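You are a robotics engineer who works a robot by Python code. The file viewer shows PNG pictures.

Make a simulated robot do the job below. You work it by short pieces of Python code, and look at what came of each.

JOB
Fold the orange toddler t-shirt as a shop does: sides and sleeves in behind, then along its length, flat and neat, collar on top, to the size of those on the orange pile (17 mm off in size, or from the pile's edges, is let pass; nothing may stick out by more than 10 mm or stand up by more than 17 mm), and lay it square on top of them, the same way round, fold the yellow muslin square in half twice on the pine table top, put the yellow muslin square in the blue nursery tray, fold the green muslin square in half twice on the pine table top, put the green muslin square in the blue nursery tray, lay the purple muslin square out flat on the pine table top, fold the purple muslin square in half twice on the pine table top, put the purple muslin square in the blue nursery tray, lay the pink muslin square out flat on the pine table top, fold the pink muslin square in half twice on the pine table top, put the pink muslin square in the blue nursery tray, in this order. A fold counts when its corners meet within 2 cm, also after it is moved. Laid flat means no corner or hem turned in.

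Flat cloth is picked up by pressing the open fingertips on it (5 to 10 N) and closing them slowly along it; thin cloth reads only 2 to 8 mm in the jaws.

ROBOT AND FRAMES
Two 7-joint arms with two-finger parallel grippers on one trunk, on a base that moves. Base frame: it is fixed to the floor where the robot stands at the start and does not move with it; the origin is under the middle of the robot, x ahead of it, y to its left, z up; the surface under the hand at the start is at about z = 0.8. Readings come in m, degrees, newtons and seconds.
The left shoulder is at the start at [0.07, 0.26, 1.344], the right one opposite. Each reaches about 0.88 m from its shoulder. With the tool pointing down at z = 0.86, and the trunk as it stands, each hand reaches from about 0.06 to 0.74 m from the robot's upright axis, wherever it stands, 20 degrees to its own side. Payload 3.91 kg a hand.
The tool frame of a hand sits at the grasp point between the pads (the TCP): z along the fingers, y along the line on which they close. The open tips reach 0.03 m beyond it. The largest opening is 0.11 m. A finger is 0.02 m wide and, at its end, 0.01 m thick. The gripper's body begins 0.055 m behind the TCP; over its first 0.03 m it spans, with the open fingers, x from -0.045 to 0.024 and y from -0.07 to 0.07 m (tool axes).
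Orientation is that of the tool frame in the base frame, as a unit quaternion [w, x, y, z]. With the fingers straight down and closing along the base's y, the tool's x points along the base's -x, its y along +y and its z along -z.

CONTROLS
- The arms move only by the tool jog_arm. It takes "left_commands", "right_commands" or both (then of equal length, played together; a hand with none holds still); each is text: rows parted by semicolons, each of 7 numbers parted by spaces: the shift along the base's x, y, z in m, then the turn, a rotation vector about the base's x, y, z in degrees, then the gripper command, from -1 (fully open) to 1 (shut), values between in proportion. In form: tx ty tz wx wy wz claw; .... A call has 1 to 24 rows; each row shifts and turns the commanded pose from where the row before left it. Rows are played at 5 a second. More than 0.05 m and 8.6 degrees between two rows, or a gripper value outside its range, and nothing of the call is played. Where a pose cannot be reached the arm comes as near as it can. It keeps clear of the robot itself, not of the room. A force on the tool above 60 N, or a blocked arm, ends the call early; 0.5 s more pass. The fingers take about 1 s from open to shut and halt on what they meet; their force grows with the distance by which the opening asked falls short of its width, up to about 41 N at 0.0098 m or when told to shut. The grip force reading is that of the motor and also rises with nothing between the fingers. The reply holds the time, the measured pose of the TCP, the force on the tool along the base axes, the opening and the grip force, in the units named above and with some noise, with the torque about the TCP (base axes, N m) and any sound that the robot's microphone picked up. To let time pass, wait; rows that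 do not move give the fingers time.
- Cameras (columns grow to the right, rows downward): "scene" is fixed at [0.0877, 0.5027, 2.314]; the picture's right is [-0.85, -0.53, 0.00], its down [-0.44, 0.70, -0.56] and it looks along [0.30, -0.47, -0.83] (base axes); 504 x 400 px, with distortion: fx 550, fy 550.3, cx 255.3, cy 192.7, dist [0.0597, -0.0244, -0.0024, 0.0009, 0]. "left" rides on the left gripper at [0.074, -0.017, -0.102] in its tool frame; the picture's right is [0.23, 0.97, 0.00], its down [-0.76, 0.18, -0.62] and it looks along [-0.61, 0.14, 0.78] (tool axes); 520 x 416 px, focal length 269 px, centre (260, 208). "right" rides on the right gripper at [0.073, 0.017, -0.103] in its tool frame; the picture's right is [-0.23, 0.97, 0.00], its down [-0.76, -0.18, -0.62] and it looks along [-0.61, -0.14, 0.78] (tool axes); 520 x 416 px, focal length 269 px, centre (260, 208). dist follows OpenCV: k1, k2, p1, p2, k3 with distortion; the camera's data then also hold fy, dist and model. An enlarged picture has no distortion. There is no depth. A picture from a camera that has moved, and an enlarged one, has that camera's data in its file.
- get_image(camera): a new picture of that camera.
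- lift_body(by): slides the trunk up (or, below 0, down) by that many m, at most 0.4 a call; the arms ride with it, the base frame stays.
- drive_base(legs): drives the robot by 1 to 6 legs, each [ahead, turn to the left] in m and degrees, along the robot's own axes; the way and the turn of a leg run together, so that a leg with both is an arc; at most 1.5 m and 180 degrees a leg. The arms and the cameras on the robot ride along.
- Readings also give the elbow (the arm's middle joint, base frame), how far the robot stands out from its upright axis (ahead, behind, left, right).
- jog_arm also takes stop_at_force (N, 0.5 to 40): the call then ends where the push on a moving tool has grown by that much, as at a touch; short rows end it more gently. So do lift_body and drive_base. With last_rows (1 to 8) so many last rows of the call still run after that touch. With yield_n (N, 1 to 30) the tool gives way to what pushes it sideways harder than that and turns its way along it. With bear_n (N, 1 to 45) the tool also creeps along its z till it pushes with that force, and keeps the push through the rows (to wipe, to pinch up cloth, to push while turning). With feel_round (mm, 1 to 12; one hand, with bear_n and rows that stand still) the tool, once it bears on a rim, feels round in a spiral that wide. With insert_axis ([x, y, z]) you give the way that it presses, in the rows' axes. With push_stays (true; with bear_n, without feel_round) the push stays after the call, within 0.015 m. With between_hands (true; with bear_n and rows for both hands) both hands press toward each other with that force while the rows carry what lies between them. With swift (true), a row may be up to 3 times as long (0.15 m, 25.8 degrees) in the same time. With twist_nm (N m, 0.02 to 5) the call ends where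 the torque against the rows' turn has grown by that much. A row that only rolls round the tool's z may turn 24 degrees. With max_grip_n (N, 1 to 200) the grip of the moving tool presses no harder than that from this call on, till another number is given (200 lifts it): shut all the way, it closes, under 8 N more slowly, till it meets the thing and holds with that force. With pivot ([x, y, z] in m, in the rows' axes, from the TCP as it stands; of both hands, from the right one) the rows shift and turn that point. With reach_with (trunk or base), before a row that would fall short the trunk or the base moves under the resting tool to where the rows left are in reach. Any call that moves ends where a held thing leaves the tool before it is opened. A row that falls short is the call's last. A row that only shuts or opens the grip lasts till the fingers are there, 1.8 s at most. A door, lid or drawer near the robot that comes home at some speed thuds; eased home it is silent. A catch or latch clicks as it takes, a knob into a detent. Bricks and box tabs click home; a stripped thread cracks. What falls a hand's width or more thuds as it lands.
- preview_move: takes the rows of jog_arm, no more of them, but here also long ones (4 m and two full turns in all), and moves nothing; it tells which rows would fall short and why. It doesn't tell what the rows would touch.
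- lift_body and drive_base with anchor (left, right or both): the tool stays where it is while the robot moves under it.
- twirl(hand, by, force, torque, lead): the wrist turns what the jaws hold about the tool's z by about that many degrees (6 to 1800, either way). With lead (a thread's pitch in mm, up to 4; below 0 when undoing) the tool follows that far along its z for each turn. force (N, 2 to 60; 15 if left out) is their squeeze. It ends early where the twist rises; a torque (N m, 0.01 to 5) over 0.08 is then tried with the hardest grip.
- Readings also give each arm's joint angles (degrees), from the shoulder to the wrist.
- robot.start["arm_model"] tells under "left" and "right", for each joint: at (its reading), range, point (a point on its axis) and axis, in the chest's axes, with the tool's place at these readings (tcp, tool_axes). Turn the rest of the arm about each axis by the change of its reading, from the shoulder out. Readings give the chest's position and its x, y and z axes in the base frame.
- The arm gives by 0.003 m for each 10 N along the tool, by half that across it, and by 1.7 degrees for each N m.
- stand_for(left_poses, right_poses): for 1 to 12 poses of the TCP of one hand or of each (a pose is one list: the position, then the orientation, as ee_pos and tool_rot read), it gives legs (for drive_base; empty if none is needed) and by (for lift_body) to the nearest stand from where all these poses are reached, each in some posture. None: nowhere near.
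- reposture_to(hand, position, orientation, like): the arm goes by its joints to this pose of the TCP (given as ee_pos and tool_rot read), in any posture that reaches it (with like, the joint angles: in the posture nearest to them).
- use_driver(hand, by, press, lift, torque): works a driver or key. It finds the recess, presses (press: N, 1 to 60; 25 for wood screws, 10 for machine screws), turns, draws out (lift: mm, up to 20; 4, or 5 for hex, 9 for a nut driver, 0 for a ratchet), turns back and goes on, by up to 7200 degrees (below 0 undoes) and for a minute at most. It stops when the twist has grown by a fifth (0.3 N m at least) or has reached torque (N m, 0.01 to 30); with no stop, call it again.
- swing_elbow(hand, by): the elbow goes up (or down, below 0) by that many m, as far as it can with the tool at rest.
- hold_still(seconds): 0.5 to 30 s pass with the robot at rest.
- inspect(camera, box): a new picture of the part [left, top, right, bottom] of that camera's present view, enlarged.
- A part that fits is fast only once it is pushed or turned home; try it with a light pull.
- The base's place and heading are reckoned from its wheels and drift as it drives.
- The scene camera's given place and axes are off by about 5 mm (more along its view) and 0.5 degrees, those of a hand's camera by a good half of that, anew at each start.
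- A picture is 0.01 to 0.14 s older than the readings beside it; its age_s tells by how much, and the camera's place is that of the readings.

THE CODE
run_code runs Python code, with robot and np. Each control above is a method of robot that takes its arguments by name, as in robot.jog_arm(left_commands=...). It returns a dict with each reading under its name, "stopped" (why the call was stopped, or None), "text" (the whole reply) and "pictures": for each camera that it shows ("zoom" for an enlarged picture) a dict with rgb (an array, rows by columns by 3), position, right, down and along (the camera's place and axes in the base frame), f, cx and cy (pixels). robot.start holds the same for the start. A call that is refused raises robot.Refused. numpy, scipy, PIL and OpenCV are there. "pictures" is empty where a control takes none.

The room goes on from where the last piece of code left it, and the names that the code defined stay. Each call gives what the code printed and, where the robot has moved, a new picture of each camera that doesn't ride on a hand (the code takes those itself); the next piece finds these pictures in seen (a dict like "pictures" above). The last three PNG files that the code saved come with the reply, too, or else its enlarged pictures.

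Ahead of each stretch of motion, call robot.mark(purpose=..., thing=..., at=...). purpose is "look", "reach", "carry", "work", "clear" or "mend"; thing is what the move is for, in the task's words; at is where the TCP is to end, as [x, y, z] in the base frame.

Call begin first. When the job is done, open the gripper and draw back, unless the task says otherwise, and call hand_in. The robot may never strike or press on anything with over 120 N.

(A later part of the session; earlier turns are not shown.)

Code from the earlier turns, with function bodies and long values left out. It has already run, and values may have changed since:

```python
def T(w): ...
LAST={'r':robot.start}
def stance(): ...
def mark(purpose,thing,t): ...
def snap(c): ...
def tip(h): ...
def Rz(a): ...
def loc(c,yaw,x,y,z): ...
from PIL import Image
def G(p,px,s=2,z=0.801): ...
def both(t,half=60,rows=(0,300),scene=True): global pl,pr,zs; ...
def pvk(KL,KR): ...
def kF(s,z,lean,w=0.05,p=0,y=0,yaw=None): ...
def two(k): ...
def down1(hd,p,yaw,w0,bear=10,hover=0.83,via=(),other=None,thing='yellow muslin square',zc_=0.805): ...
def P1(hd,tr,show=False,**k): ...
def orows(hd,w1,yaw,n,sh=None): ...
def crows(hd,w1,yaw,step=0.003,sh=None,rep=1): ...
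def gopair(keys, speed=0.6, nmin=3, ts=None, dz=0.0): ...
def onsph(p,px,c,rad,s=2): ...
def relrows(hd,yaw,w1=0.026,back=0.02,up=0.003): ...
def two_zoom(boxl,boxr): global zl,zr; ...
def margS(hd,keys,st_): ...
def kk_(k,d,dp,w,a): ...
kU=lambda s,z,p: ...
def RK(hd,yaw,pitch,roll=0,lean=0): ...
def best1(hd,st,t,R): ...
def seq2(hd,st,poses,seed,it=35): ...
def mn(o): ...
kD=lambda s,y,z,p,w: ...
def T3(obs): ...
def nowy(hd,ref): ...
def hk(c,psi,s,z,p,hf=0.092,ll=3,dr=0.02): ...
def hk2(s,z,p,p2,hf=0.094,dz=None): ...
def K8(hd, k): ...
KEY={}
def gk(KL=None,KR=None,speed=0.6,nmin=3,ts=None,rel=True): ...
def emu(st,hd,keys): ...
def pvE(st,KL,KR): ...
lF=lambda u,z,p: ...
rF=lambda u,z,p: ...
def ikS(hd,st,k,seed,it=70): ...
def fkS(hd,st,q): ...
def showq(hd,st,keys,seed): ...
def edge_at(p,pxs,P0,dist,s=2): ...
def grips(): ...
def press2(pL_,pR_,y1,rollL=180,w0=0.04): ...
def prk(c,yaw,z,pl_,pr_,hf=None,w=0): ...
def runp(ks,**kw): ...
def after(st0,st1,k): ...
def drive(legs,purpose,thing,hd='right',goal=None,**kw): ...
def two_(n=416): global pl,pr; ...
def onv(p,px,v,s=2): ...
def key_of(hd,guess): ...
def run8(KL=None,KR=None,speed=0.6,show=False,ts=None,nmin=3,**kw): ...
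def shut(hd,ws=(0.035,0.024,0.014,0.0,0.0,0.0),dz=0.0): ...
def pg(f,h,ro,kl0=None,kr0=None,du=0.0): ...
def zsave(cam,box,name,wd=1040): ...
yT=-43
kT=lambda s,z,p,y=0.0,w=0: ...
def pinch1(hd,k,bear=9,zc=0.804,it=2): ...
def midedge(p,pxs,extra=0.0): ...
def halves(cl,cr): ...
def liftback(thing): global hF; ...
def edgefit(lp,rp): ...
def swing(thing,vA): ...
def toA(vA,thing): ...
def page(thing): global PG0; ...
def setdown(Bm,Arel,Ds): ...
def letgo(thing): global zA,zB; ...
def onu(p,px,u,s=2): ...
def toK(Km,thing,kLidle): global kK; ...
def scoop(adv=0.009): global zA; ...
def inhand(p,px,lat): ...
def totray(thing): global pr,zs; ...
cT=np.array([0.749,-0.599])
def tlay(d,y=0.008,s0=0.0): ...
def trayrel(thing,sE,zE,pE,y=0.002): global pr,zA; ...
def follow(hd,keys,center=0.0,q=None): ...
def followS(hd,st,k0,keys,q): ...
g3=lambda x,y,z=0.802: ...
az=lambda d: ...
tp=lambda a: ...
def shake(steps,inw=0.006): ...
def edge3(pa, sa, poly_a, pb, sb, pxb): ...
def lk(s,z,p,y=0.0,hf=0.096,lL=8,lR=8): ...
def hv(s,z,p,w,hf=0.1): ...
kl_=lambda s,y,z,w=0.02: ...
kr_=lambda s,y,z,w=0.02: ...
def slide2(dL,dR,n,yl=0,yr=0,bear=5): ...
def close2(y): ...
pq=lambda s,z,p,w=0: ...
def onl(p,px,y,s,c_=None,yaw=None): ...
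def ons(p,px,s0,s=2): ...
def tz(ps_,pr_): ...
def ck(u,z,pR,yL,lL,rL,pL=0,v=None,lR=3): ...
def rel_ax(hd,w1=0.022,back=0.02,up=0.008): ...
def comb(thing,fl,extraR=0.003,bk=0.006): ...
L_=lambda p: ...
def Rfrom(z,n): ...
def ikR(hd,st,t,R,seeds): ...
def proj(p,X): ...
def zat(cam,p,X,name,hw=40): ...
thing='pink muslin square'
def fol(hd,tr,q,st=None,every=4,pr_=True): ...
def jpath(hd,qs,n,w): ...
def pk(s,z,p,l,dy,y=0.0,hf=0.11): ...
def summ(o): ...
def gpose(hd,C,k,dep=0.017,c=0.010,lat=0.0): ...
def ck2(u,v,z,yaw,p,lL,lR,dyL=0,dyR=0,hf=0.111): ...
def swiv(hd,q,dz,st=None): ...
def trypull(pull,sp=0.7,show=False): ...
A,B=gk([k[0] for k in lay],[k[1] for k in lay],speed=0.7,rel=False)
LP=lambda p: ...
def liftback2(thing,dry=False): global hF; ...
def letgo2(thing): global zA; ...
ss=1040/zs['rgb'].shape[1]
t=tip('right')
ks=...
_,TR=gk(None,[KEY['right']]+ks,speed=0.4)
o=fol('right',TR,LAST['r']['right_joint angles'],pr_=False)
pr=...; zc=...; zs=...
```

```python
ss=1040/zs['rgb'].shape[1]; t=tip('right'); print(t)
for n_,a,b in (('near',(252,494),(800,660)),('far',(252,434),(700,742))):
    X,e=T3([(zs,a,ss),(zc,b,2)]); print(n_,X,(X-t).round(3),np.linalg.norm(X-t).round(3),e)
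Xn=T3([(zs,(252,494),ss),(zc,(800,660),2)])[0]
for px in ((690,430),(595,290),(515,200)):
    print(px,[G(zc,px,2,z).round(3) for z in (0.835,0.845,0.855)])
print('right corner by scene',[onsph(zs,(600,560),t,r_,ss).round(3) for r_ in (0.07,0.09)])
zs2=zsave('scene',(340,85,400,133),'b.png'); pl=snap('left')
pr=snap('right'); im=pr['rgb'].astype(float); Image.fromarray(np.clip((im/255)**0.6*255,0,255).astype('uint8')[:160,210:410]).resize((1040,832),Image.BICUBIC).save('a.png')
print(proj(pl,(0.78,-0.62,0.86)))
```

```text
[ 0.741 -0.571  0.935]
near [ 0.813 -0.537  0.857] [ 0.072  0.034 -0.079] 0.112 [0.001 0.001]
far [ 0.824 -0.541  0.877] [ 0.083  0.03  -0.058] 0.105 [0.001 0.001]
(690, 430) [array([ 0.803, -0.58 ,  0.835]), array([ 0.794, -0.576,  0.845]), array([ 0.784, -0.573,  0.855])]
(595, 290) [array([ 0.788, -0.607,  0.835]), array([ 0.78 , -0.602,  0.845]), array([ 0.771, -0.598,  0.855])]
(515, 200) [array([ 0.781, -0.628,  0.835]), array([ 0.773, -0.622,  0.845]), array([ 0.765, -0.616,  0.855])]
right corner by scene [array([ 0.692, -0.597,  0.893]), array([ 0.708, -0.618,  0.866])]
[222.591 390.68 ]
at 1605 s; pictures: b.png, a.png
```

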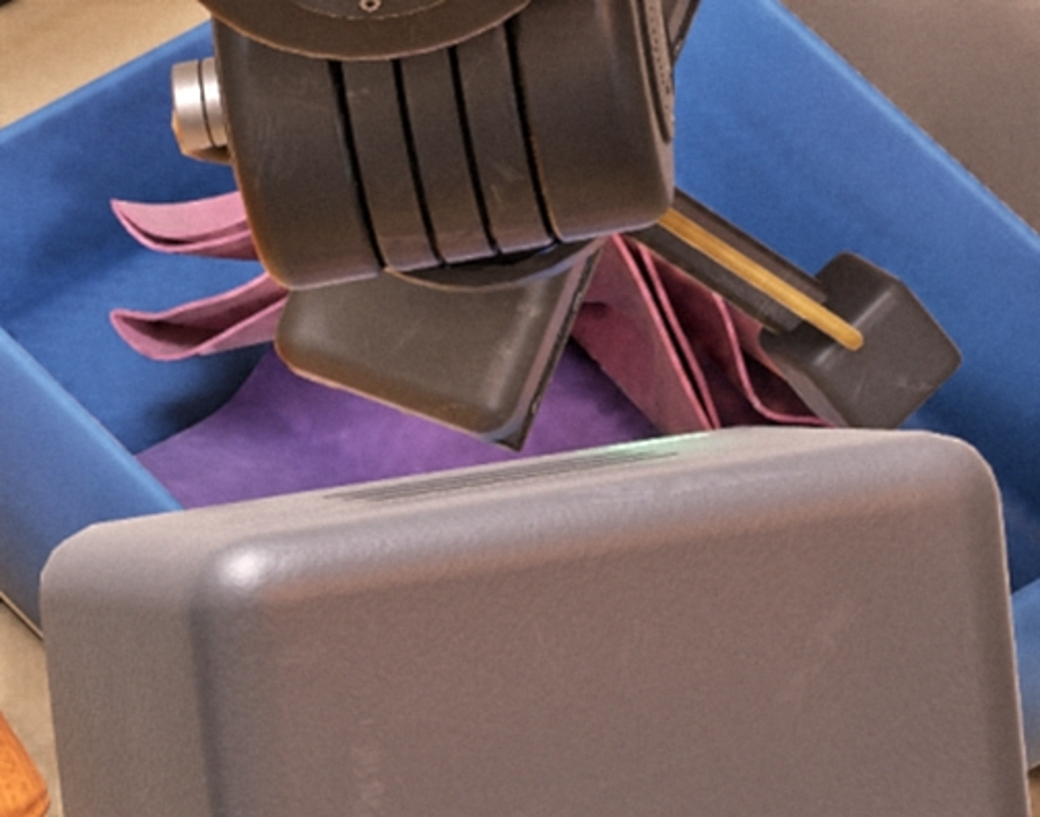

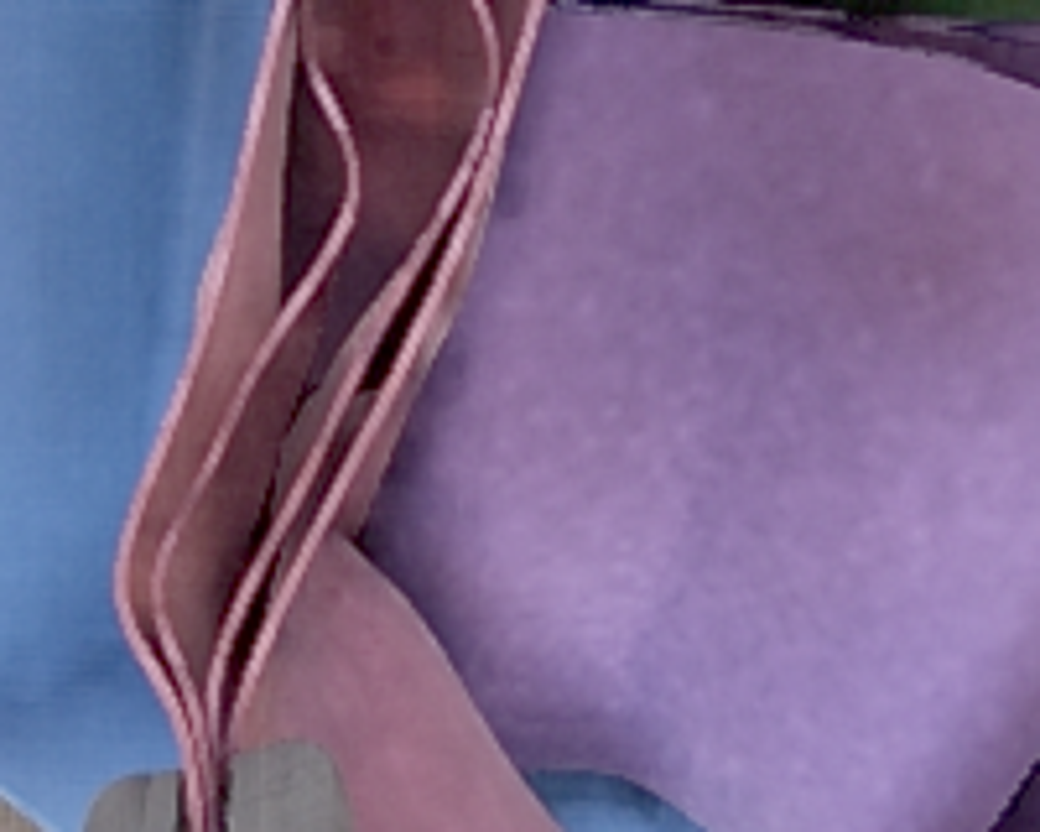

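```python
for X in ((0.812,-0.672,0.83),(0.80,-0.655,0.835),(0.785,-0.64,0.835),(0.76,-0.645,0.835)): print(X,(proj(pr,X)*2).round(0),np.linalg.norm(np.array(X)-t).round(3),np.linalg.norm(np.array(X)-Xn).round(3))
up=[(0.76,-0.59,0.985,-56,33,0,0,0),(0.80,-0.615,1.05,-48,26,0,0,0),(0.855,-0.635,1.055,-41,24,0,0,0),(0.873,-0.64,1.035,-39,25,0,0,0)]
dn=[(0.862,-0.636,1.012,-39,28,0,0,0),(0.82,-0.615,0.992,-40,36,0,0,0),(0.772,-0.588,0.962,-41,42,0,0,0),(0.735,-0.568,0.93,-42,42,0,0,0),(0.71,-0.556,0.895,-43,35,0,0,0),kT(-0.075,0.868,24,-0.003)]
_,TR=gk(None,[KEY['right']]+up+dn,speed=0.5); o=fol('right',TR,LAST['r']['right_joint angles'],every=3); print(summ(o))
B=np.array([[p+R@[x,y,z] for x in (-0.045,0.024) for y in (-0.07,0.07) for z in (-0.055,-0.085)]+[p+R@[0.073,0.017,-0.103]] for p,R,w in TR]); print('max u',B[...,0].max().round(3),'min v body',B[:,:8,1].min().round(3),'cam',B[:,8,1].min().round(3))
```

```text
(0.812, -0.672, 0.83) [478. 205.] 0.162 0.138
(0.8, -0.655, 0.835) [499. 205.] 0.143 0.121
(0.785, -0.64, 0.835) [527. 194.] 0.129 0.109
(0.76, -0.645, 0.835) [528. 138.] 0.126 0.123
0 tip [ 0.74 -0.57  0.94] [ 105.   56. -133.  105.  -75.  -36.  117.] elb [ 0.54 -0.57  1.31] w [ 0.67 -0.45  1.11] cam [ 0.64 -0.54  1.04] e0.000
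3 tip [ 0.75 -0.58  0.97] [ 110.   60. -131.  103.  -73.  -30.  104.] elb [ 0.51 -0.59  1.32] w [ 0.69 -0.48  1.15] cam [ 0.65 -0.56  1.08] e0.000
6 tip [ 0.77 -0.6   1.01] [ 117.   63. -129.   97.  -73.  -20.   90.] elb [ 0.49 -0.6   1.34] w [ 0.71 -0.51  1.2 ] cam [ 0.67 -0.59  1.13] e0.000
9 tip [ 0.8  -0.62  1.05] [ 120.   62. -128.   85.  -73.  -10.   73.] elb [ 0.49 -0.59  1.35] w [ 0.74 -0.54  1.25] cam [ 0.71 -0.62  1.17] e0.000
12 tip [ 0.86 -0.64  1.05] [ 115.   54. -129.   64.  -66.    1.   55.] elb [ 0.53 -0.56  1.35] w [ 0.79 -0.58  1.26] cam [ 0.77 -0.66  1.18] e0.000
15 tip [ 0.85 -0.63  1.01] [ 111.   59. -129.   76.  -57.  -11.   60.] elb [ 0.52 -0.58  1.33] w [ 0.77 -0.56  1.2 ] cam [ 0.75 -0.65  1.12] e0.000
18 tip [ 0.8  -0.6   0.98] [ 111.   67. -131.   99.  -57.  -33.   73.] elb [ 0.48 -0.61  1.31] w [ 0.69 -0.51  1.15] cam [ 0.69 -0.6   1.08] e0.000
21 tip [ 0.75 -0.58  0.95] [ 107.   68. -133.  110.  -59.  -44.   84.] elb [ 0.48 -0.61  1.3 ] w [ 0.64 -0.48  1.11] cam [ 0.64 -0.57  1.05] e0.000
24 tip [ 0.72 -0.56  0.91] [ 103.   67. -134.  114.  -59.  -47.   91.] elb [ 0.48 -0.61  1.28] w [ 0.62 -0.47  1.08] cam [ 0.61 -0.56  1.01] e0.000
27 tip [ 0.7  -0.55  0.88] [ 101.   68. -134.  112.  -56.  -39.   88.] elb [ 0.48 -0.61  1.28] w [ 0.62 -0.48  1.07] cam [ 0.6  -0.56  1.  ] e0.000
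30 tip [ 0.69 -0.55  0.87] [ 101.   68. -133.  109.  -54.  -30.   84.] elb [ 0.47 -0.61  1.28] w [ 0.63 -0.49  1.07] cam [ 0.6  -0.57  0.99] e0.000
30 tip [ 0.69 -0.55  0.87] [ 101.   68. -133.  109.  -54.  -30.   84.] elb [ 0.47 -0.61  1.28] w [ 0.63 -0.49  1.07] cam [ 0.6  -0.57  0.99] e0.000
elb v -0.615..-0.553 zmin 1.28 | wrist v max -0.451 zmin 1.07 | e 0.000 | margin 9 | end [ 101.   68. -133.  109.  -54.  -30.   84.]
max u 0.923 min v body -0.676 cam -0.652
at 1605 s; pictures: none, as the robot has not moved
```

```python
run8(None,[(0.719,-0.558,0.903,-54,37,0,0,0)],speed=0.35,show=True)
pr=snap('right'); Image.fromarray(pr['rgb'][:300]).resize((1040,600),Image.BICUBIC).save('c.png'); zs=zsave('scene',(320,50,430,138),'b.png'); zc=zsave('right',(150,0,400,200),'a.png')
for X in ((0.812,-0.672,0.83),(0.80,-0.655,0.835),(0.785,-0.64,0.835)): print(X,(proj(pr,X)*2).round(0))
```

```text
t=1606.3 stance [ 0.19  -0.034  4.974  1.266]
  l p [0.604 0.247 0.981] z [ 0.01 -0.08 -1.  ] x [-0.1   0.99 -0.08] w 0.0344 g 0.0 F [ 1.2  0.2 -0.5] q [ 102   40 -112  124  -68    0   82] elb [0.52 0.48 1.32]
  r p [ 0.708 -0.544  0.927] z [ 0.35 -0.49 -0.8 ] x [-0.81 -0.59 -0.  ] w 0.0038 g 41.3 F [-0.3  0.2  0.2] q [  99   60 -130  110  -70  -41  110] elb [ 0.52 -0.58  1.28]
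(0.812, -0.672, 0.83) [383. 228.]
(0.8, -0.655, 0.835) [403. 234.]
(0.785, -0.64, 0.835) [429. 229.]
at 1606 s; pictures: scene, c.png, b.png, a.png
```

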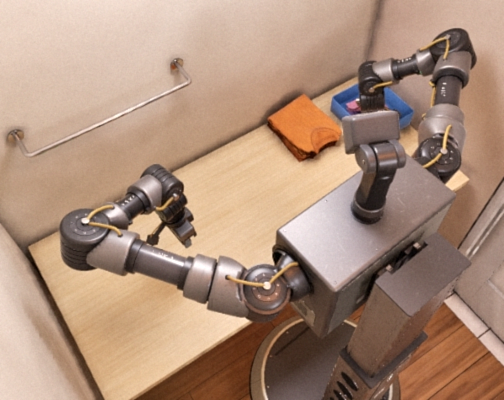

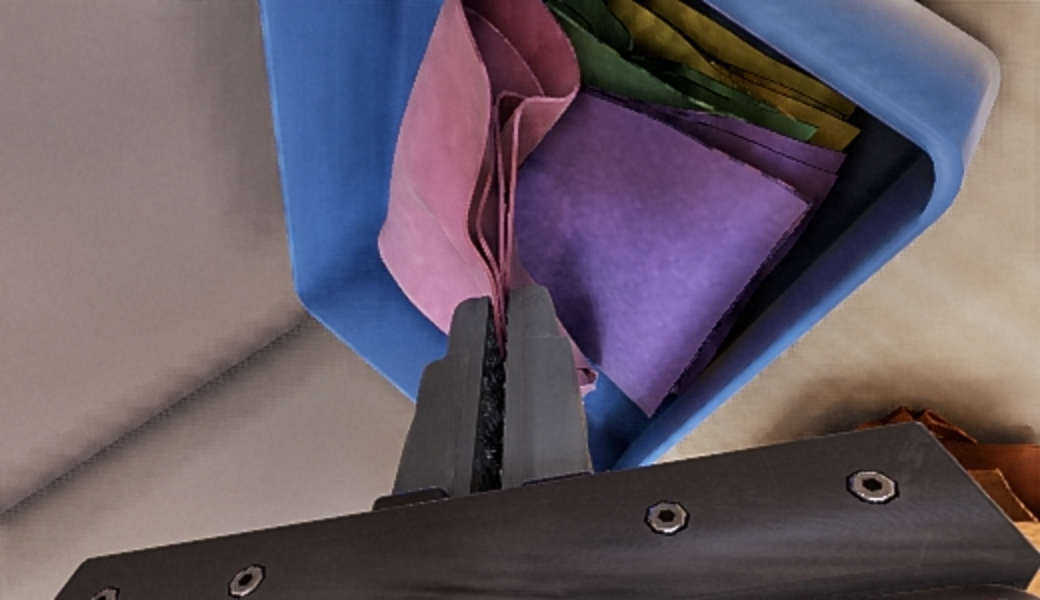

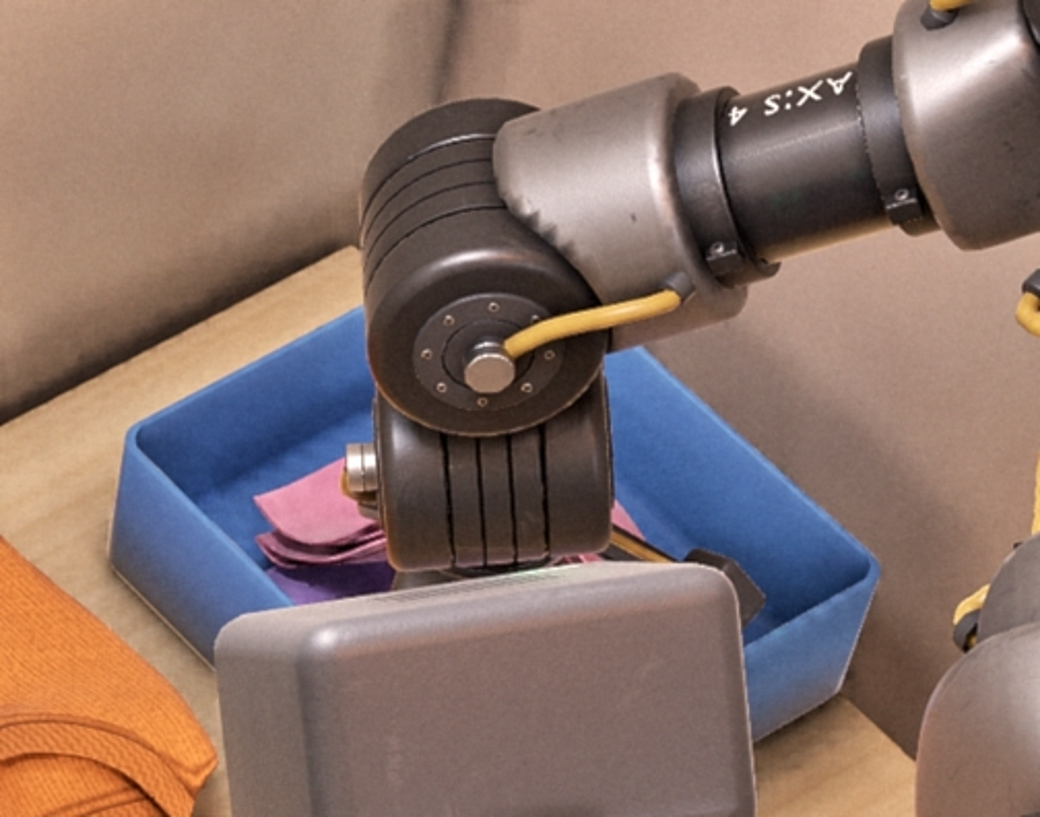

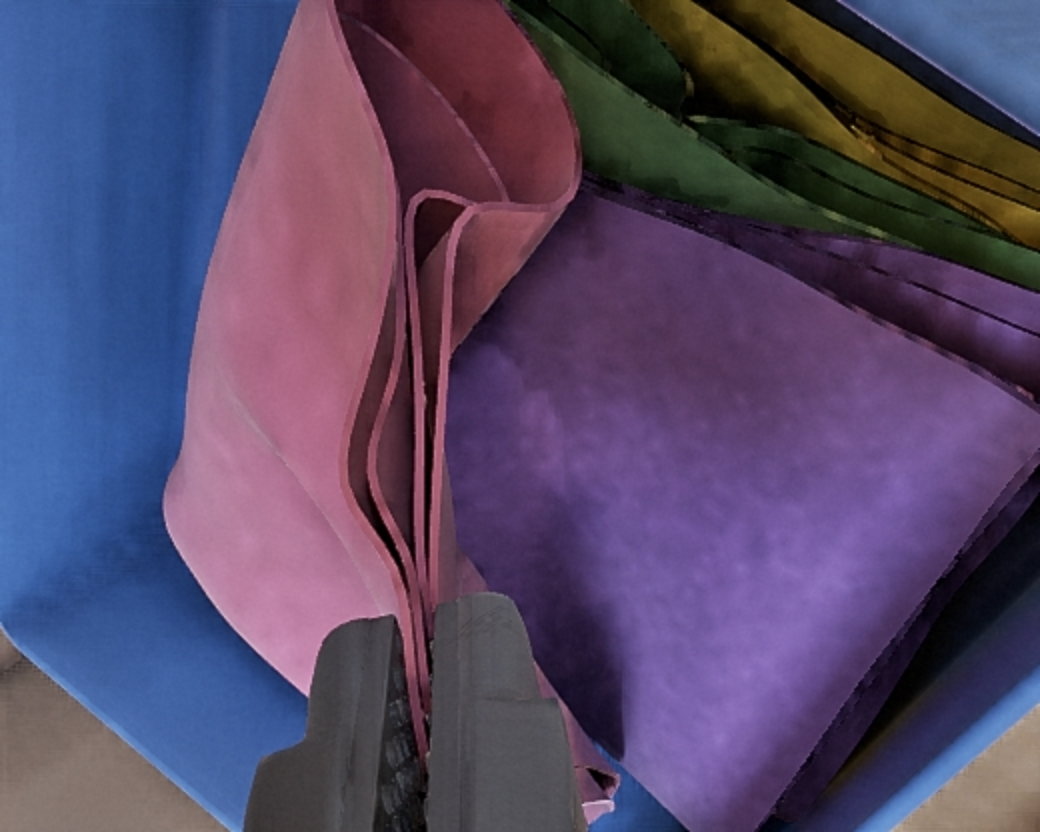

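```python
t=tip('right'); print(t)
for z in (0.83,0.84,0.85,0.86): print(z,[(G(pr,x,2,z).round(3),np.linalg.norm(G(pr,x,2,z)-t).round(3)) for x in ((577,90),(545,3),(450,0))])
for r_ in (0.04,0.05,0.06): print(r_,onsph(pr,(518,100),t,r_,2).round(3))
print('tail',[G(pr,(379,245),2,z).round(3) for z in (0.835,0.85,0.86)])
ss=1040/zs['rgb'].shape[1]
print(T3([(zs,(253,497),ss),(pr,(590,390),2)]),T3([(zs,(255,538),ss),(pr,(597,376),2)]))
print('purple right corner',G(pr,(580,88),2,0.84).round(3))
```

```text
[ 0.719 -0.558  0.903]
0.83 [(array([ 0.696, -0.596,  0.83 ]), np.float64(0.086)), (array([ 0.68 , -0.616,  0.83 ]), np.float64(0.101)), (array([ 0.697, -0.651,  0.83 ]), np.float64(0.12))]
0.84 [(array([ 0.691, -0.592,  0.84 ]), np.float64(0.077)), (array([ 0.676, -0.61 ,  0.84 ]), np.float64(0.092)), (array([ 0.691, -0.643,  0.84 ]), np.float64(0.109))]
0.85 [(array([ 0.685, -0.588,  0.85 ]), np.float64(0.069)), (array([ 0.672, -0.605,  0.85 ]), np.float64(0.085)), (array([ 0.686, -0.636,  0.85 ]), np.float64(0.099))]
0.86 [(array([ 0.68 , -0.583,  0.86 ]), np.float64(0.063)), (array([ 0.667, -0.599,  0.86 ]), np.float64(0.079)), (array([ 0.68 , -0.628,  0.86 ]), np.float64(0.09))]
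0.04 [ 0.674 -0.583  0.889]
0.05 [ 0.674 -0.583  0.889]
0.06 [ 0.687 -0.595  0.868]
tail [array([ 0.819, -0.67 ,  0.835]), array([ 0.799, -0.656,  0.85 ]), array([ 0.786, -0.647,  0.86 ])]
(array([ 0.816, -0.542,  0.835]), array([0.011, 0.011])) (array([ 0.81 , -0.541,  0.825]), array([0.005, 0.005]))
purple right corner [ 0.69  -0.591  0.84 ]
at 1606 s; pictures: none, as the robot has not moved
```

```python
for p_,yw in ((38,-35),(32,-38),(28,-40),(30,-44)):
    ks=[(0.738,-0.577,0.947,-52,36,0,0,0),(0.727,-0.606,0.953,yw-3,p_,0,0,0),(0.71,-0.607,0.929,yw,p_,0,0,0)]
    arc=[(0.70,-0.587,0.908,yw-2,p_,0,0,0),(0.695,-0.563,0.882,-43,28,0,0,0),kT(-0.075,0.868,24,-0.001)]
    _,TR=gk(None,[KEY['right']]+ks+arc,speed=0.4); o=fol('right',TR,LAST['r']['right_joint angles'],pr_=False); print(p_,yw,summ(o))
```

```text
38 -35 elb v -0.650..-0.585 zmin 1.27 | wrist v max -0.452 zmin 1.07 | e 0.000 | margin 12 | end [ 100.   68. -132.  109.  -55.  -30.   84.]
32 -38 elb v -0.644..-0.584 zmin 1.27 | wrist v max -0.451 zmin 1.07 | e 0.000 | margin 12 | end [  99.   68. -131.  109.  -56.  -30.   84.]
28 -40 elb v -0.640..-0.584 zmin 1.27 | wrist v max -0.451 zmin 1.07 | e 0.000 | margin 12 | end [  99.   68. -131.  109.  -56.  -30.   84.]
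30 -44 elb v -0.636..-0.584 zmin 1.27 | wrist v max -0.451 zmin 1.07 | e 0.000 | margin 12 | end [  99.   68. -131.  109.  -56.  -30.   84.]
at 1606 s; pictures: none, as the robot has not moved
```

```python
p_,yw=31,-39
ks=[(0.738,-0.577,0.947,-52,35,0,0,0),(0.727,-0.606,0.953,yw-3,p_,0,0,0),(0.71,-0.607,0.929,yw,p_,0,0,0)]
arc=[(0.70,-0.587,0.908,yw-2,p_,0,0,0),(0.695,-0.563,0.882,-43,28,0,0,0),kT(-0.075,0.868,24,-0.001)]
_,TR=gk(None,[KEY['right']]+ks+arc,speed=0.4); q0=np.array(LAST['r']['right_joint angles'],float)
for dz in (0.03,0.05,0.08):
    q=swiv('right',q0,dz); print(dz,q.round(0),fkS('right',stance(),q)[2][3].round(3),summ(fol('right',TR,q,pr_=False)))
s_=stance()
for dz in (0.06,0.12):
    print('trunk',dz,summ(fol('right',TR,q0,st=(*s_[:3],s_[3]+dz),pr_=False)))
```

```text
0.03 [ 107.   55. -146.  110.  -62.  -38.  114.] [ 0.537 -0.565  1.311] elb v -0.637..-0.566 zmin 1.30 | wrist v max -0.451 zmin 1.07 | e 0.000 | margin 0 | end [ 108.   64. -146.  109.  -49.  -28.   87.]
0.05 [ 108.   54. -147.  110.  -61.  -38.  114.] [ 0.539 -0.563  1.314] elb v -0.637..-0.563 zmin 1.30 | wrist v max -0.451 zmin 1.07 | e 0.000 | margin 0 | end [ 108.   64. -146.  109.  -49.  -28.   87.]
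0.08 [ 108.   54. -147.  110.  -61.  -38.  114.] [ 0.539 -0.563  1.314] elb v -0.637..-0.563 zmin 1.30 | wrist v max -0.451 zmin 1.07 | e 0.000 | margin 0 | end [ 108.   64. -146.  109.  -49.  -28.   87.]
trunk 0.06 elb v -0.634..-0.573 zmin 1.30 | wrist v max -0.451 zmin 1.07 | e 0.000 | margin 13 | end [  90.   65. -133.  102.  -44.  -32.   81.]
trunk 0.12 elb v -0.619..-0.558 zmin 1.33 | wrist v max -0.451 zmin 1.07 | e 0.000 | margin 10 | end [  81.   60. -135.   94.  -34.  -32.   79.]
at 1606 s; pictures: none, as the robot has not moved
```

```python
print(K8('right',(0,0,0,-54,31,0,0,-22))[1].round(2))
ks=[(0.738,-0.577,0.947,-56,35,0,0,-6),(0.727,-0.602,0.953,-55,32,0,0,-20),(0.712,-0.603,0.93,-54,31,0,0,-24)]
arc=[(0.701,-0.585,0.908,-52,31,0,0,-18),(0.695,-0.563,0.882,-46,28,0,0,-6),kT(-0.075,0.868,24,-0.001)]
_,TR=gk(None,[KEY['right']]+ks+arc,speed=0.4); o=fol('right',TR,q0,pr_=False); print(summ(o))
if K8('right',ks[-1])[1][2,0]>0.1 and min(x[2][3][1] for x in o)>-0.629:
    mark('mend',thing,K8('right',ks[-1])[0])
    run8(None,ks,speed=0.35,show=True)
    pr=snap('right'); Image.fromarray(pr['rgb'][:300]).resize((1040,600),Image.BICUBIC).save('c.png'); zs=zsave('scene',(320,50,430,138),'b.png'); zc=zsave('right',(150,0,400,200),'a.png')
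```

```text
[[-0.56 -0.77  0.3 ]
 [-0.8   0.42 -0.42]
 [ 0.19 -0.48 -0.86]]
elb v -0.620..-0.584 zmin 1.27 | wrist v max -0.452 zmin 1.07 | e 0.000 | margin 11 | end [  99.   69. -130.  108.  -56.  -31.   84.]
t=1610.5 stance [ 0.19  -0.034  4.974  1.266]
  l p [0.605 0.247 0.981] z [ 0.01 -0.08 -1.  ] x [-0.1   0.99 -0.08] w 0.0344 g 0.0 F [ 1.3  0.3 -0.6] q [ 102   40 -112  124  -68    0   82] elb [0.52 0.48 1.32]
  r p [ 0.703 -0.591  0.955] z [ 0.3  -0.41 -0.86] x [-0.53 -0.82  0.2 ] w 0.0038 g 40.5 F [-0.3  0.3 -0.1] q [ 106   70 -128  106  -68  -32   69] elb [ 0.46 -0.62  1.29]
at 1611 s; pictures: scene, c.png, b.png, a.png
```

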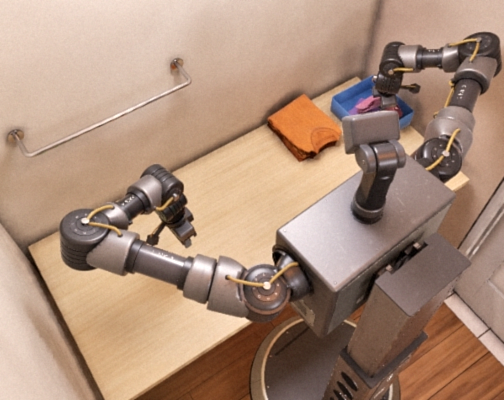

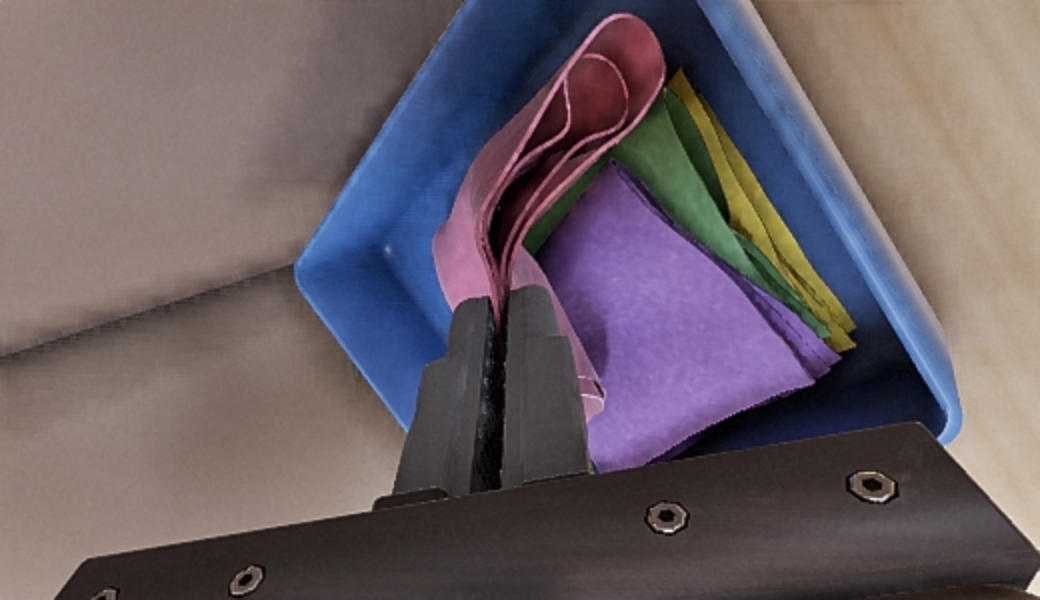

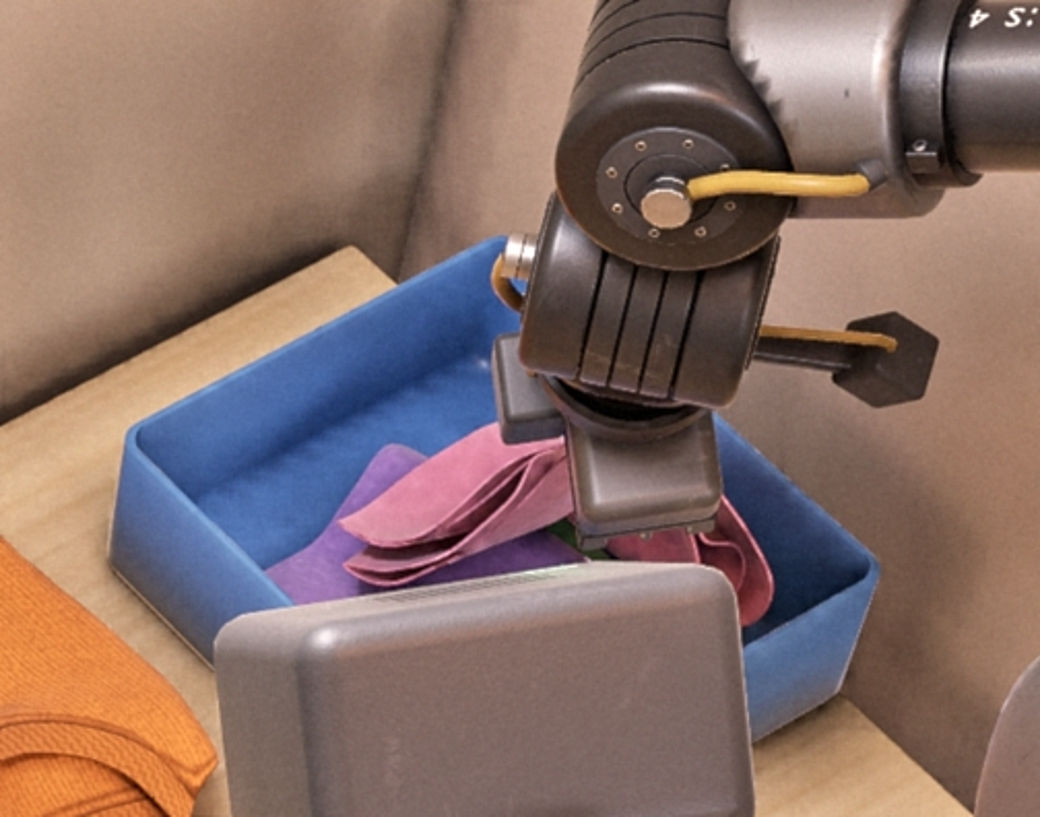

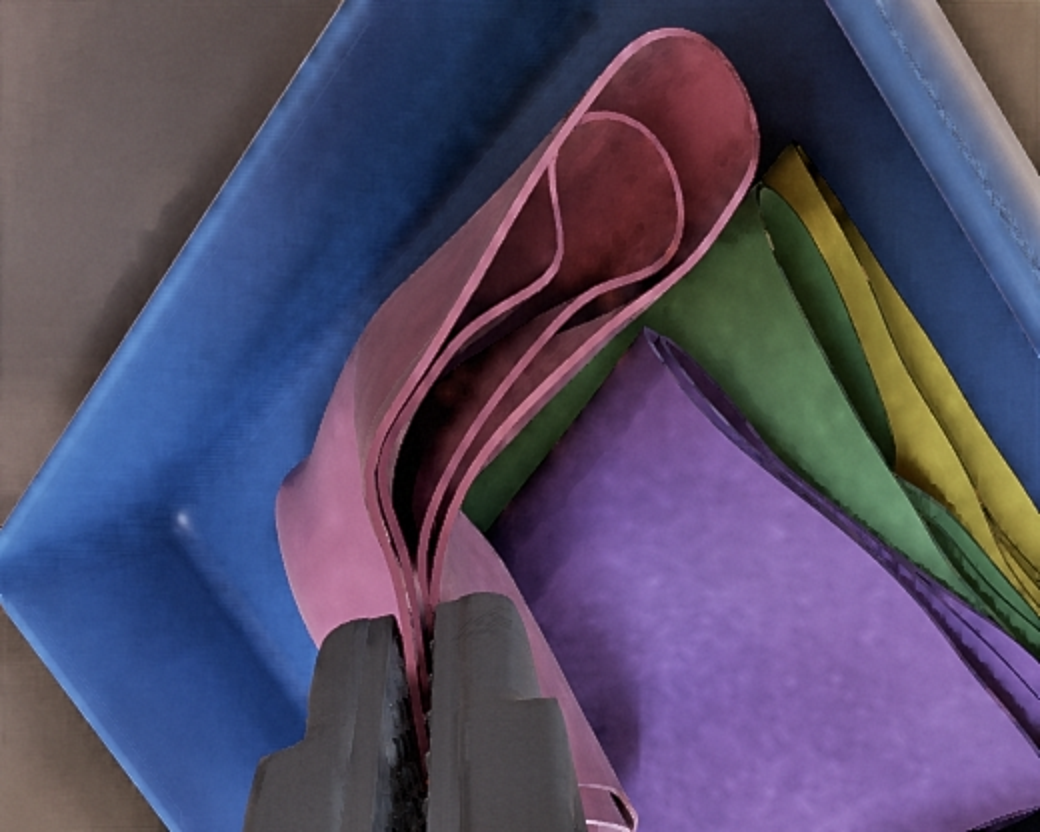

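```python
ss=1040/zs['rgb'].shape[1]
print('loop',T3([(zs,(765,618),ss),(pr,(657,45),2)]),'near lobe',T3([(zs,(343,567),ss),(pr,(605,400),2)]),'tail',G(pr,(433,240),2,0.85).round(3),'green corner',G(pr,(665,92),2,0.825).round(3))
mark('carry',thing,loc(cT,yT,-0.087,0,0.895))
run8(None,[(0.708,-0.598,0.915,-53,31,0,0,-22),(0.70,-0.578,0.898,-50,31,0,0,-15),(0.696,-0.561,0.882,-46,29,0,0,-6)],speed=0.33,show=True)
pr=snap('right'); Image.fromarray(pr['rgb'][:300]).resize((1040,600),Image.BICUBIC).save('c.png'); zs=zsave('scene',(320,50,430,138),'b.png'); zc=zsave('right',(130,0,380,200),'a.png')
```

```text
loop (array([ 0.656, -0.647,  0.866]), array([0.005, 0.005])) near lobe (array([ 0.769, -0.552,  0.839]), array([0.006, 0.006])) tail [ 0.784 -0.659  0.85 ] green corner [ 0.675 -0.641  0.825]
t=1612.4 stance [ 0.191 -0.034  4.974  1.265]
  l p [0.605 0.247 0.98 ] z [ 0.01 -0.08 -1.  ] x [-0.1   0.99 -0.08] w 0.0344 g 0.0 F [ 1.3  0.3 -0.6] q [ 102   40 -112  124  -68    0   82] elb [0.52 0.48 1.32]
  r p [ 0.686 -0.55   0.908] z [ 0.33 -0.35 -0.87] x [-0.65 -0.76  0.06] w 0.0038 g 40.8 F [-0.4 -0.1  0.1] q [  95   70 -124  110  -62  -37   82] elb [ 0.47 -0.62  1.26]
at 1612 s; pictures: scene, c.png, b.png, a.png
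```

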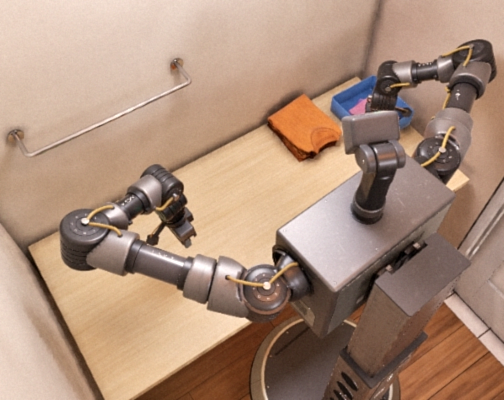

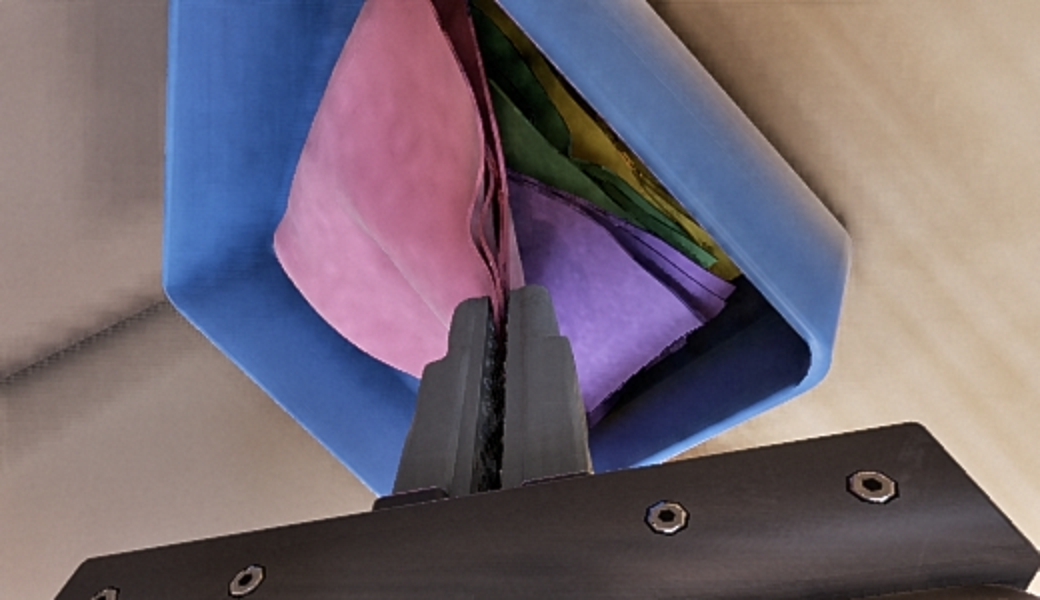

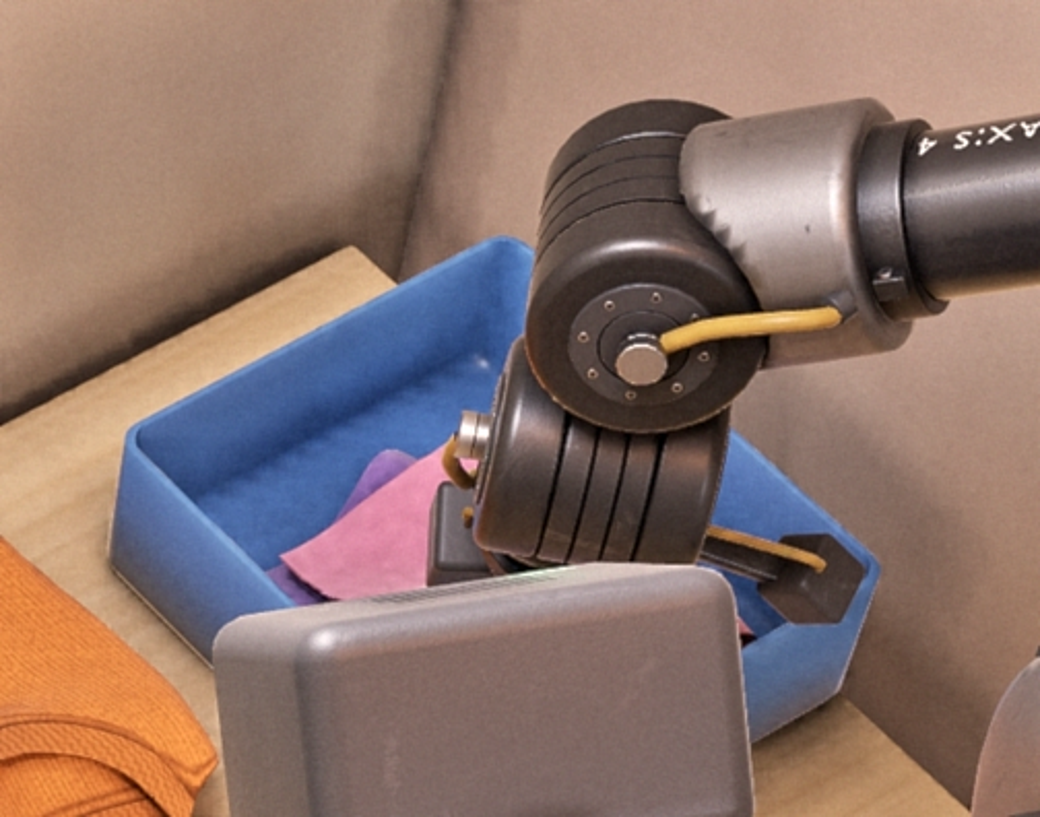

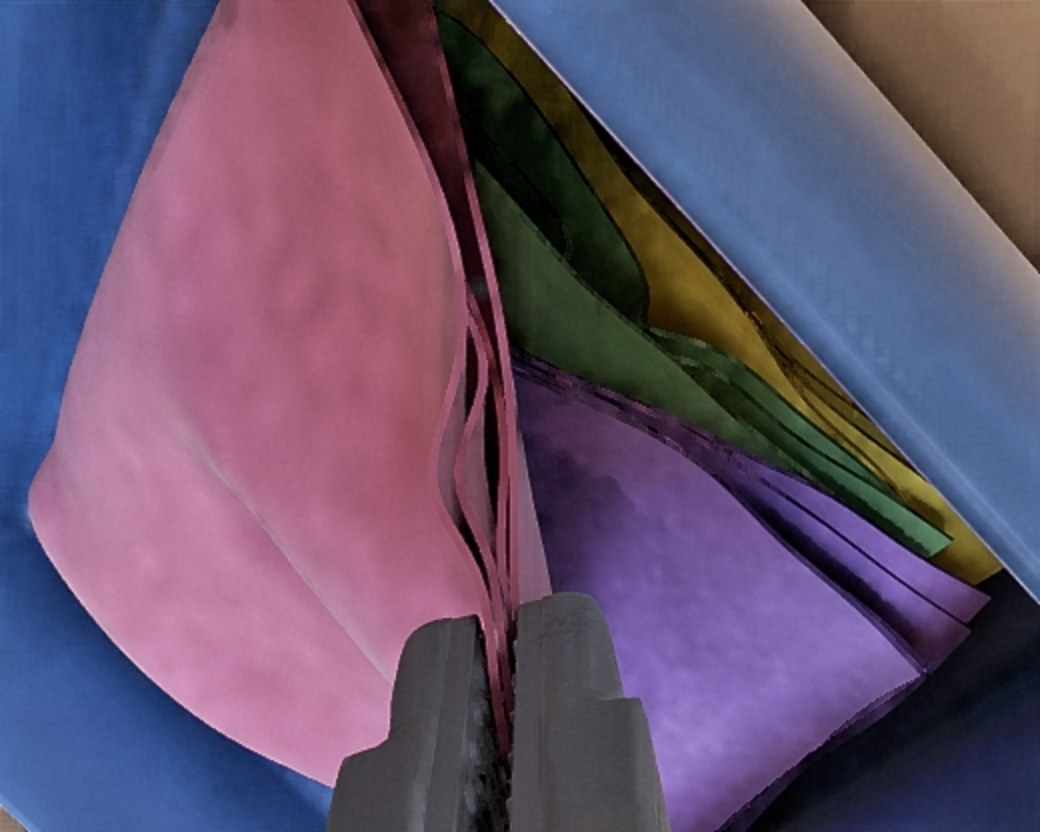

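```python
W1=[G(pr,x,2,0.875) for x in ((497,0),(650,165),(800,330))]; W2=[G(pr,x,2,0.875) for x in ((800,382),(720,422),(640,462))]
print(np.round(W1,3).tolist(),np.round(W2,3).tolist())
def clear(k):
    p,R,w=K8('right',k); best=1
    for sy in (-1,1):
        for x in (-0.01,0.01):
            for d in np.linspace(0,0.06,25):
                X=p+R@[x,sy*(w/2+(0.011 if d<0.02 else 0.015)),0.03-d]
                if X[2]<0.876: best=min(best,X[0]-np.mean([a[0] for a in W1]),np.mean([a[1] for a in W2])-X[1])
    return round(best,4)
for sE,zE,pE,y in ((-0.072,0.852,21,0.004),(-0.073,0.855,28,0.002),(-0.076,0.857,26,0.002)):
    print([clear(kT(sE-ds,zE+dz,pE-dp,y,w)) for ds,dz,dp,w in ((0,0,0,0),(0.004,0.001,1,0.014),(0.008,0.002,3,0.024),(0.012,0.003,5,0.03),(0.014,0.006,7,0.03))])
print('tail',G(pr,(275,245),2,0.853).round(3),'far lobe',G(zs,(280,557),ss,0.845).round(3))
```

```text
[[0.644, -0.607, 0.875], [0.643, -0.563, 0.875], [0.643, -0.515, 0.875]] [[0.651, -0.504, 0.875], [0.674, -0.504, 0.875], [0.704, -0.504, 0.875]]
[np.float64(0.019), np.float64(0.0121), np.float64(0.0066), np.float64(0.0024), np.float64(0.0024)]
[np.float64(0.018), np.float64(0.0105), np.float64(0.0052), np.float64(0.0017), np.float64(0.0013)]
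[np.float64(0.0172), np.float64(0.0096), np.float64(0.0049), np.float64(0.0006), np.float64(0.0007)]
tail [ 0.788 -0.656  0.853] far lobe [ 0.79  -0.534  0.845]
at 1612 s; pictures: none, as the robot has not moved
```

```python
sE,zE,pE,y=-0.074,0.855,25,0.002
steps=((0.003,0.001,1,0.014),(0.006,0.002,3,0.022),(0.009,0.003,6,0.028),(0.011,0.007,9,0.028))
print([clear(kT(sE-ds,zE+dz,pE-dp,y,w)) for ds,dz,dp,w in steps])
run8(None,[kT(-0.071,0.867,27,-0.002),kT(sE,zE,pE,y)],speed=0.3,show=True)
zA=zsave('right',(130,20,400,236),'a.png')
mark('clear',thing,np.array([0.70,-0.52,1.0]))
r=P1('right',[K8('right',kT(sE-ds,zE+dz,pE-dp,y,w)) for ds,dz,dp,w in steps]); print(T(r['right_ft_force']).round(1)); KEY['right']=kT(sE-0.011,zE+0.007,pE-9,y,0.028)
run8(None,[kT(sE-0.016,zE+0.035,9,y,0.03),kT(sE-0.008,0.93,5,0.01,0.032),(0.712,-0.528,0.975,yT,3,0.05,0,0)],speed=0.45,show=True)
pr=snap('right'); Image.fromarray(pr['rgb'][:250]).resize((1040,500),Image.BICUBIC).save('c.png'); zs=zsave('scene',(320,60,420,140),'b.png')
```

```text
[np.float64(0.0119), np.float64(0.0078), np.float64(0.005), np.float64(0.0052)]
t=1613.9 stance [ 0.19  -0.034  4.974  1.265]
  l p [0.604 0.247 0.981] z [ 0.01 -0.08 -1.  ] x [-0.1   0.99 -0.08] w 0.0344 g 0.1 F [ 1.3  0.3 -0.7] q [ 102   40 -112  124  -68    0   82] elb [0.52 0.48 1.32]
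  r p [ 0.687 -0.538  0.883] z [ 0.31 -0.29 -0.91] x [-0.68 -0.73 -0.01] w 0.0038 g 40.7 F [-0.1  0.2  0.1] q [  92   69 -123  108  -56  -34   83] elb [ 0.47 -0.62  1.25]
[-0.4  0.2 -0.1]
t=1617.3 stance [ 0.19  -0.034  4.974  1.266]
  l p [0.604 0.247 0.981] z [ 0.01 -0.08 -1.  ] x [-0.1   0.99 -0.08] w 0.0344 g 0.0 F [ 1.4  0.2 -0.6] q [ 102   40 -112  124  -68    0   82] elb [0.52 0.48 1.32]
  r p [ 0.711 -0.527  1.005] z [ 0.04 -0.03 -1.  ] x [-0.68 -0.73 -0.  ] w 0.0500 g 0.0 F [-0.3  0.2  0. ] q [ 110   66 -120   95  -77    4   76] elb [ 0.48 -0.6   1.32]
at 1617 s; pictures: scene, a.png, c.png, b.png
```

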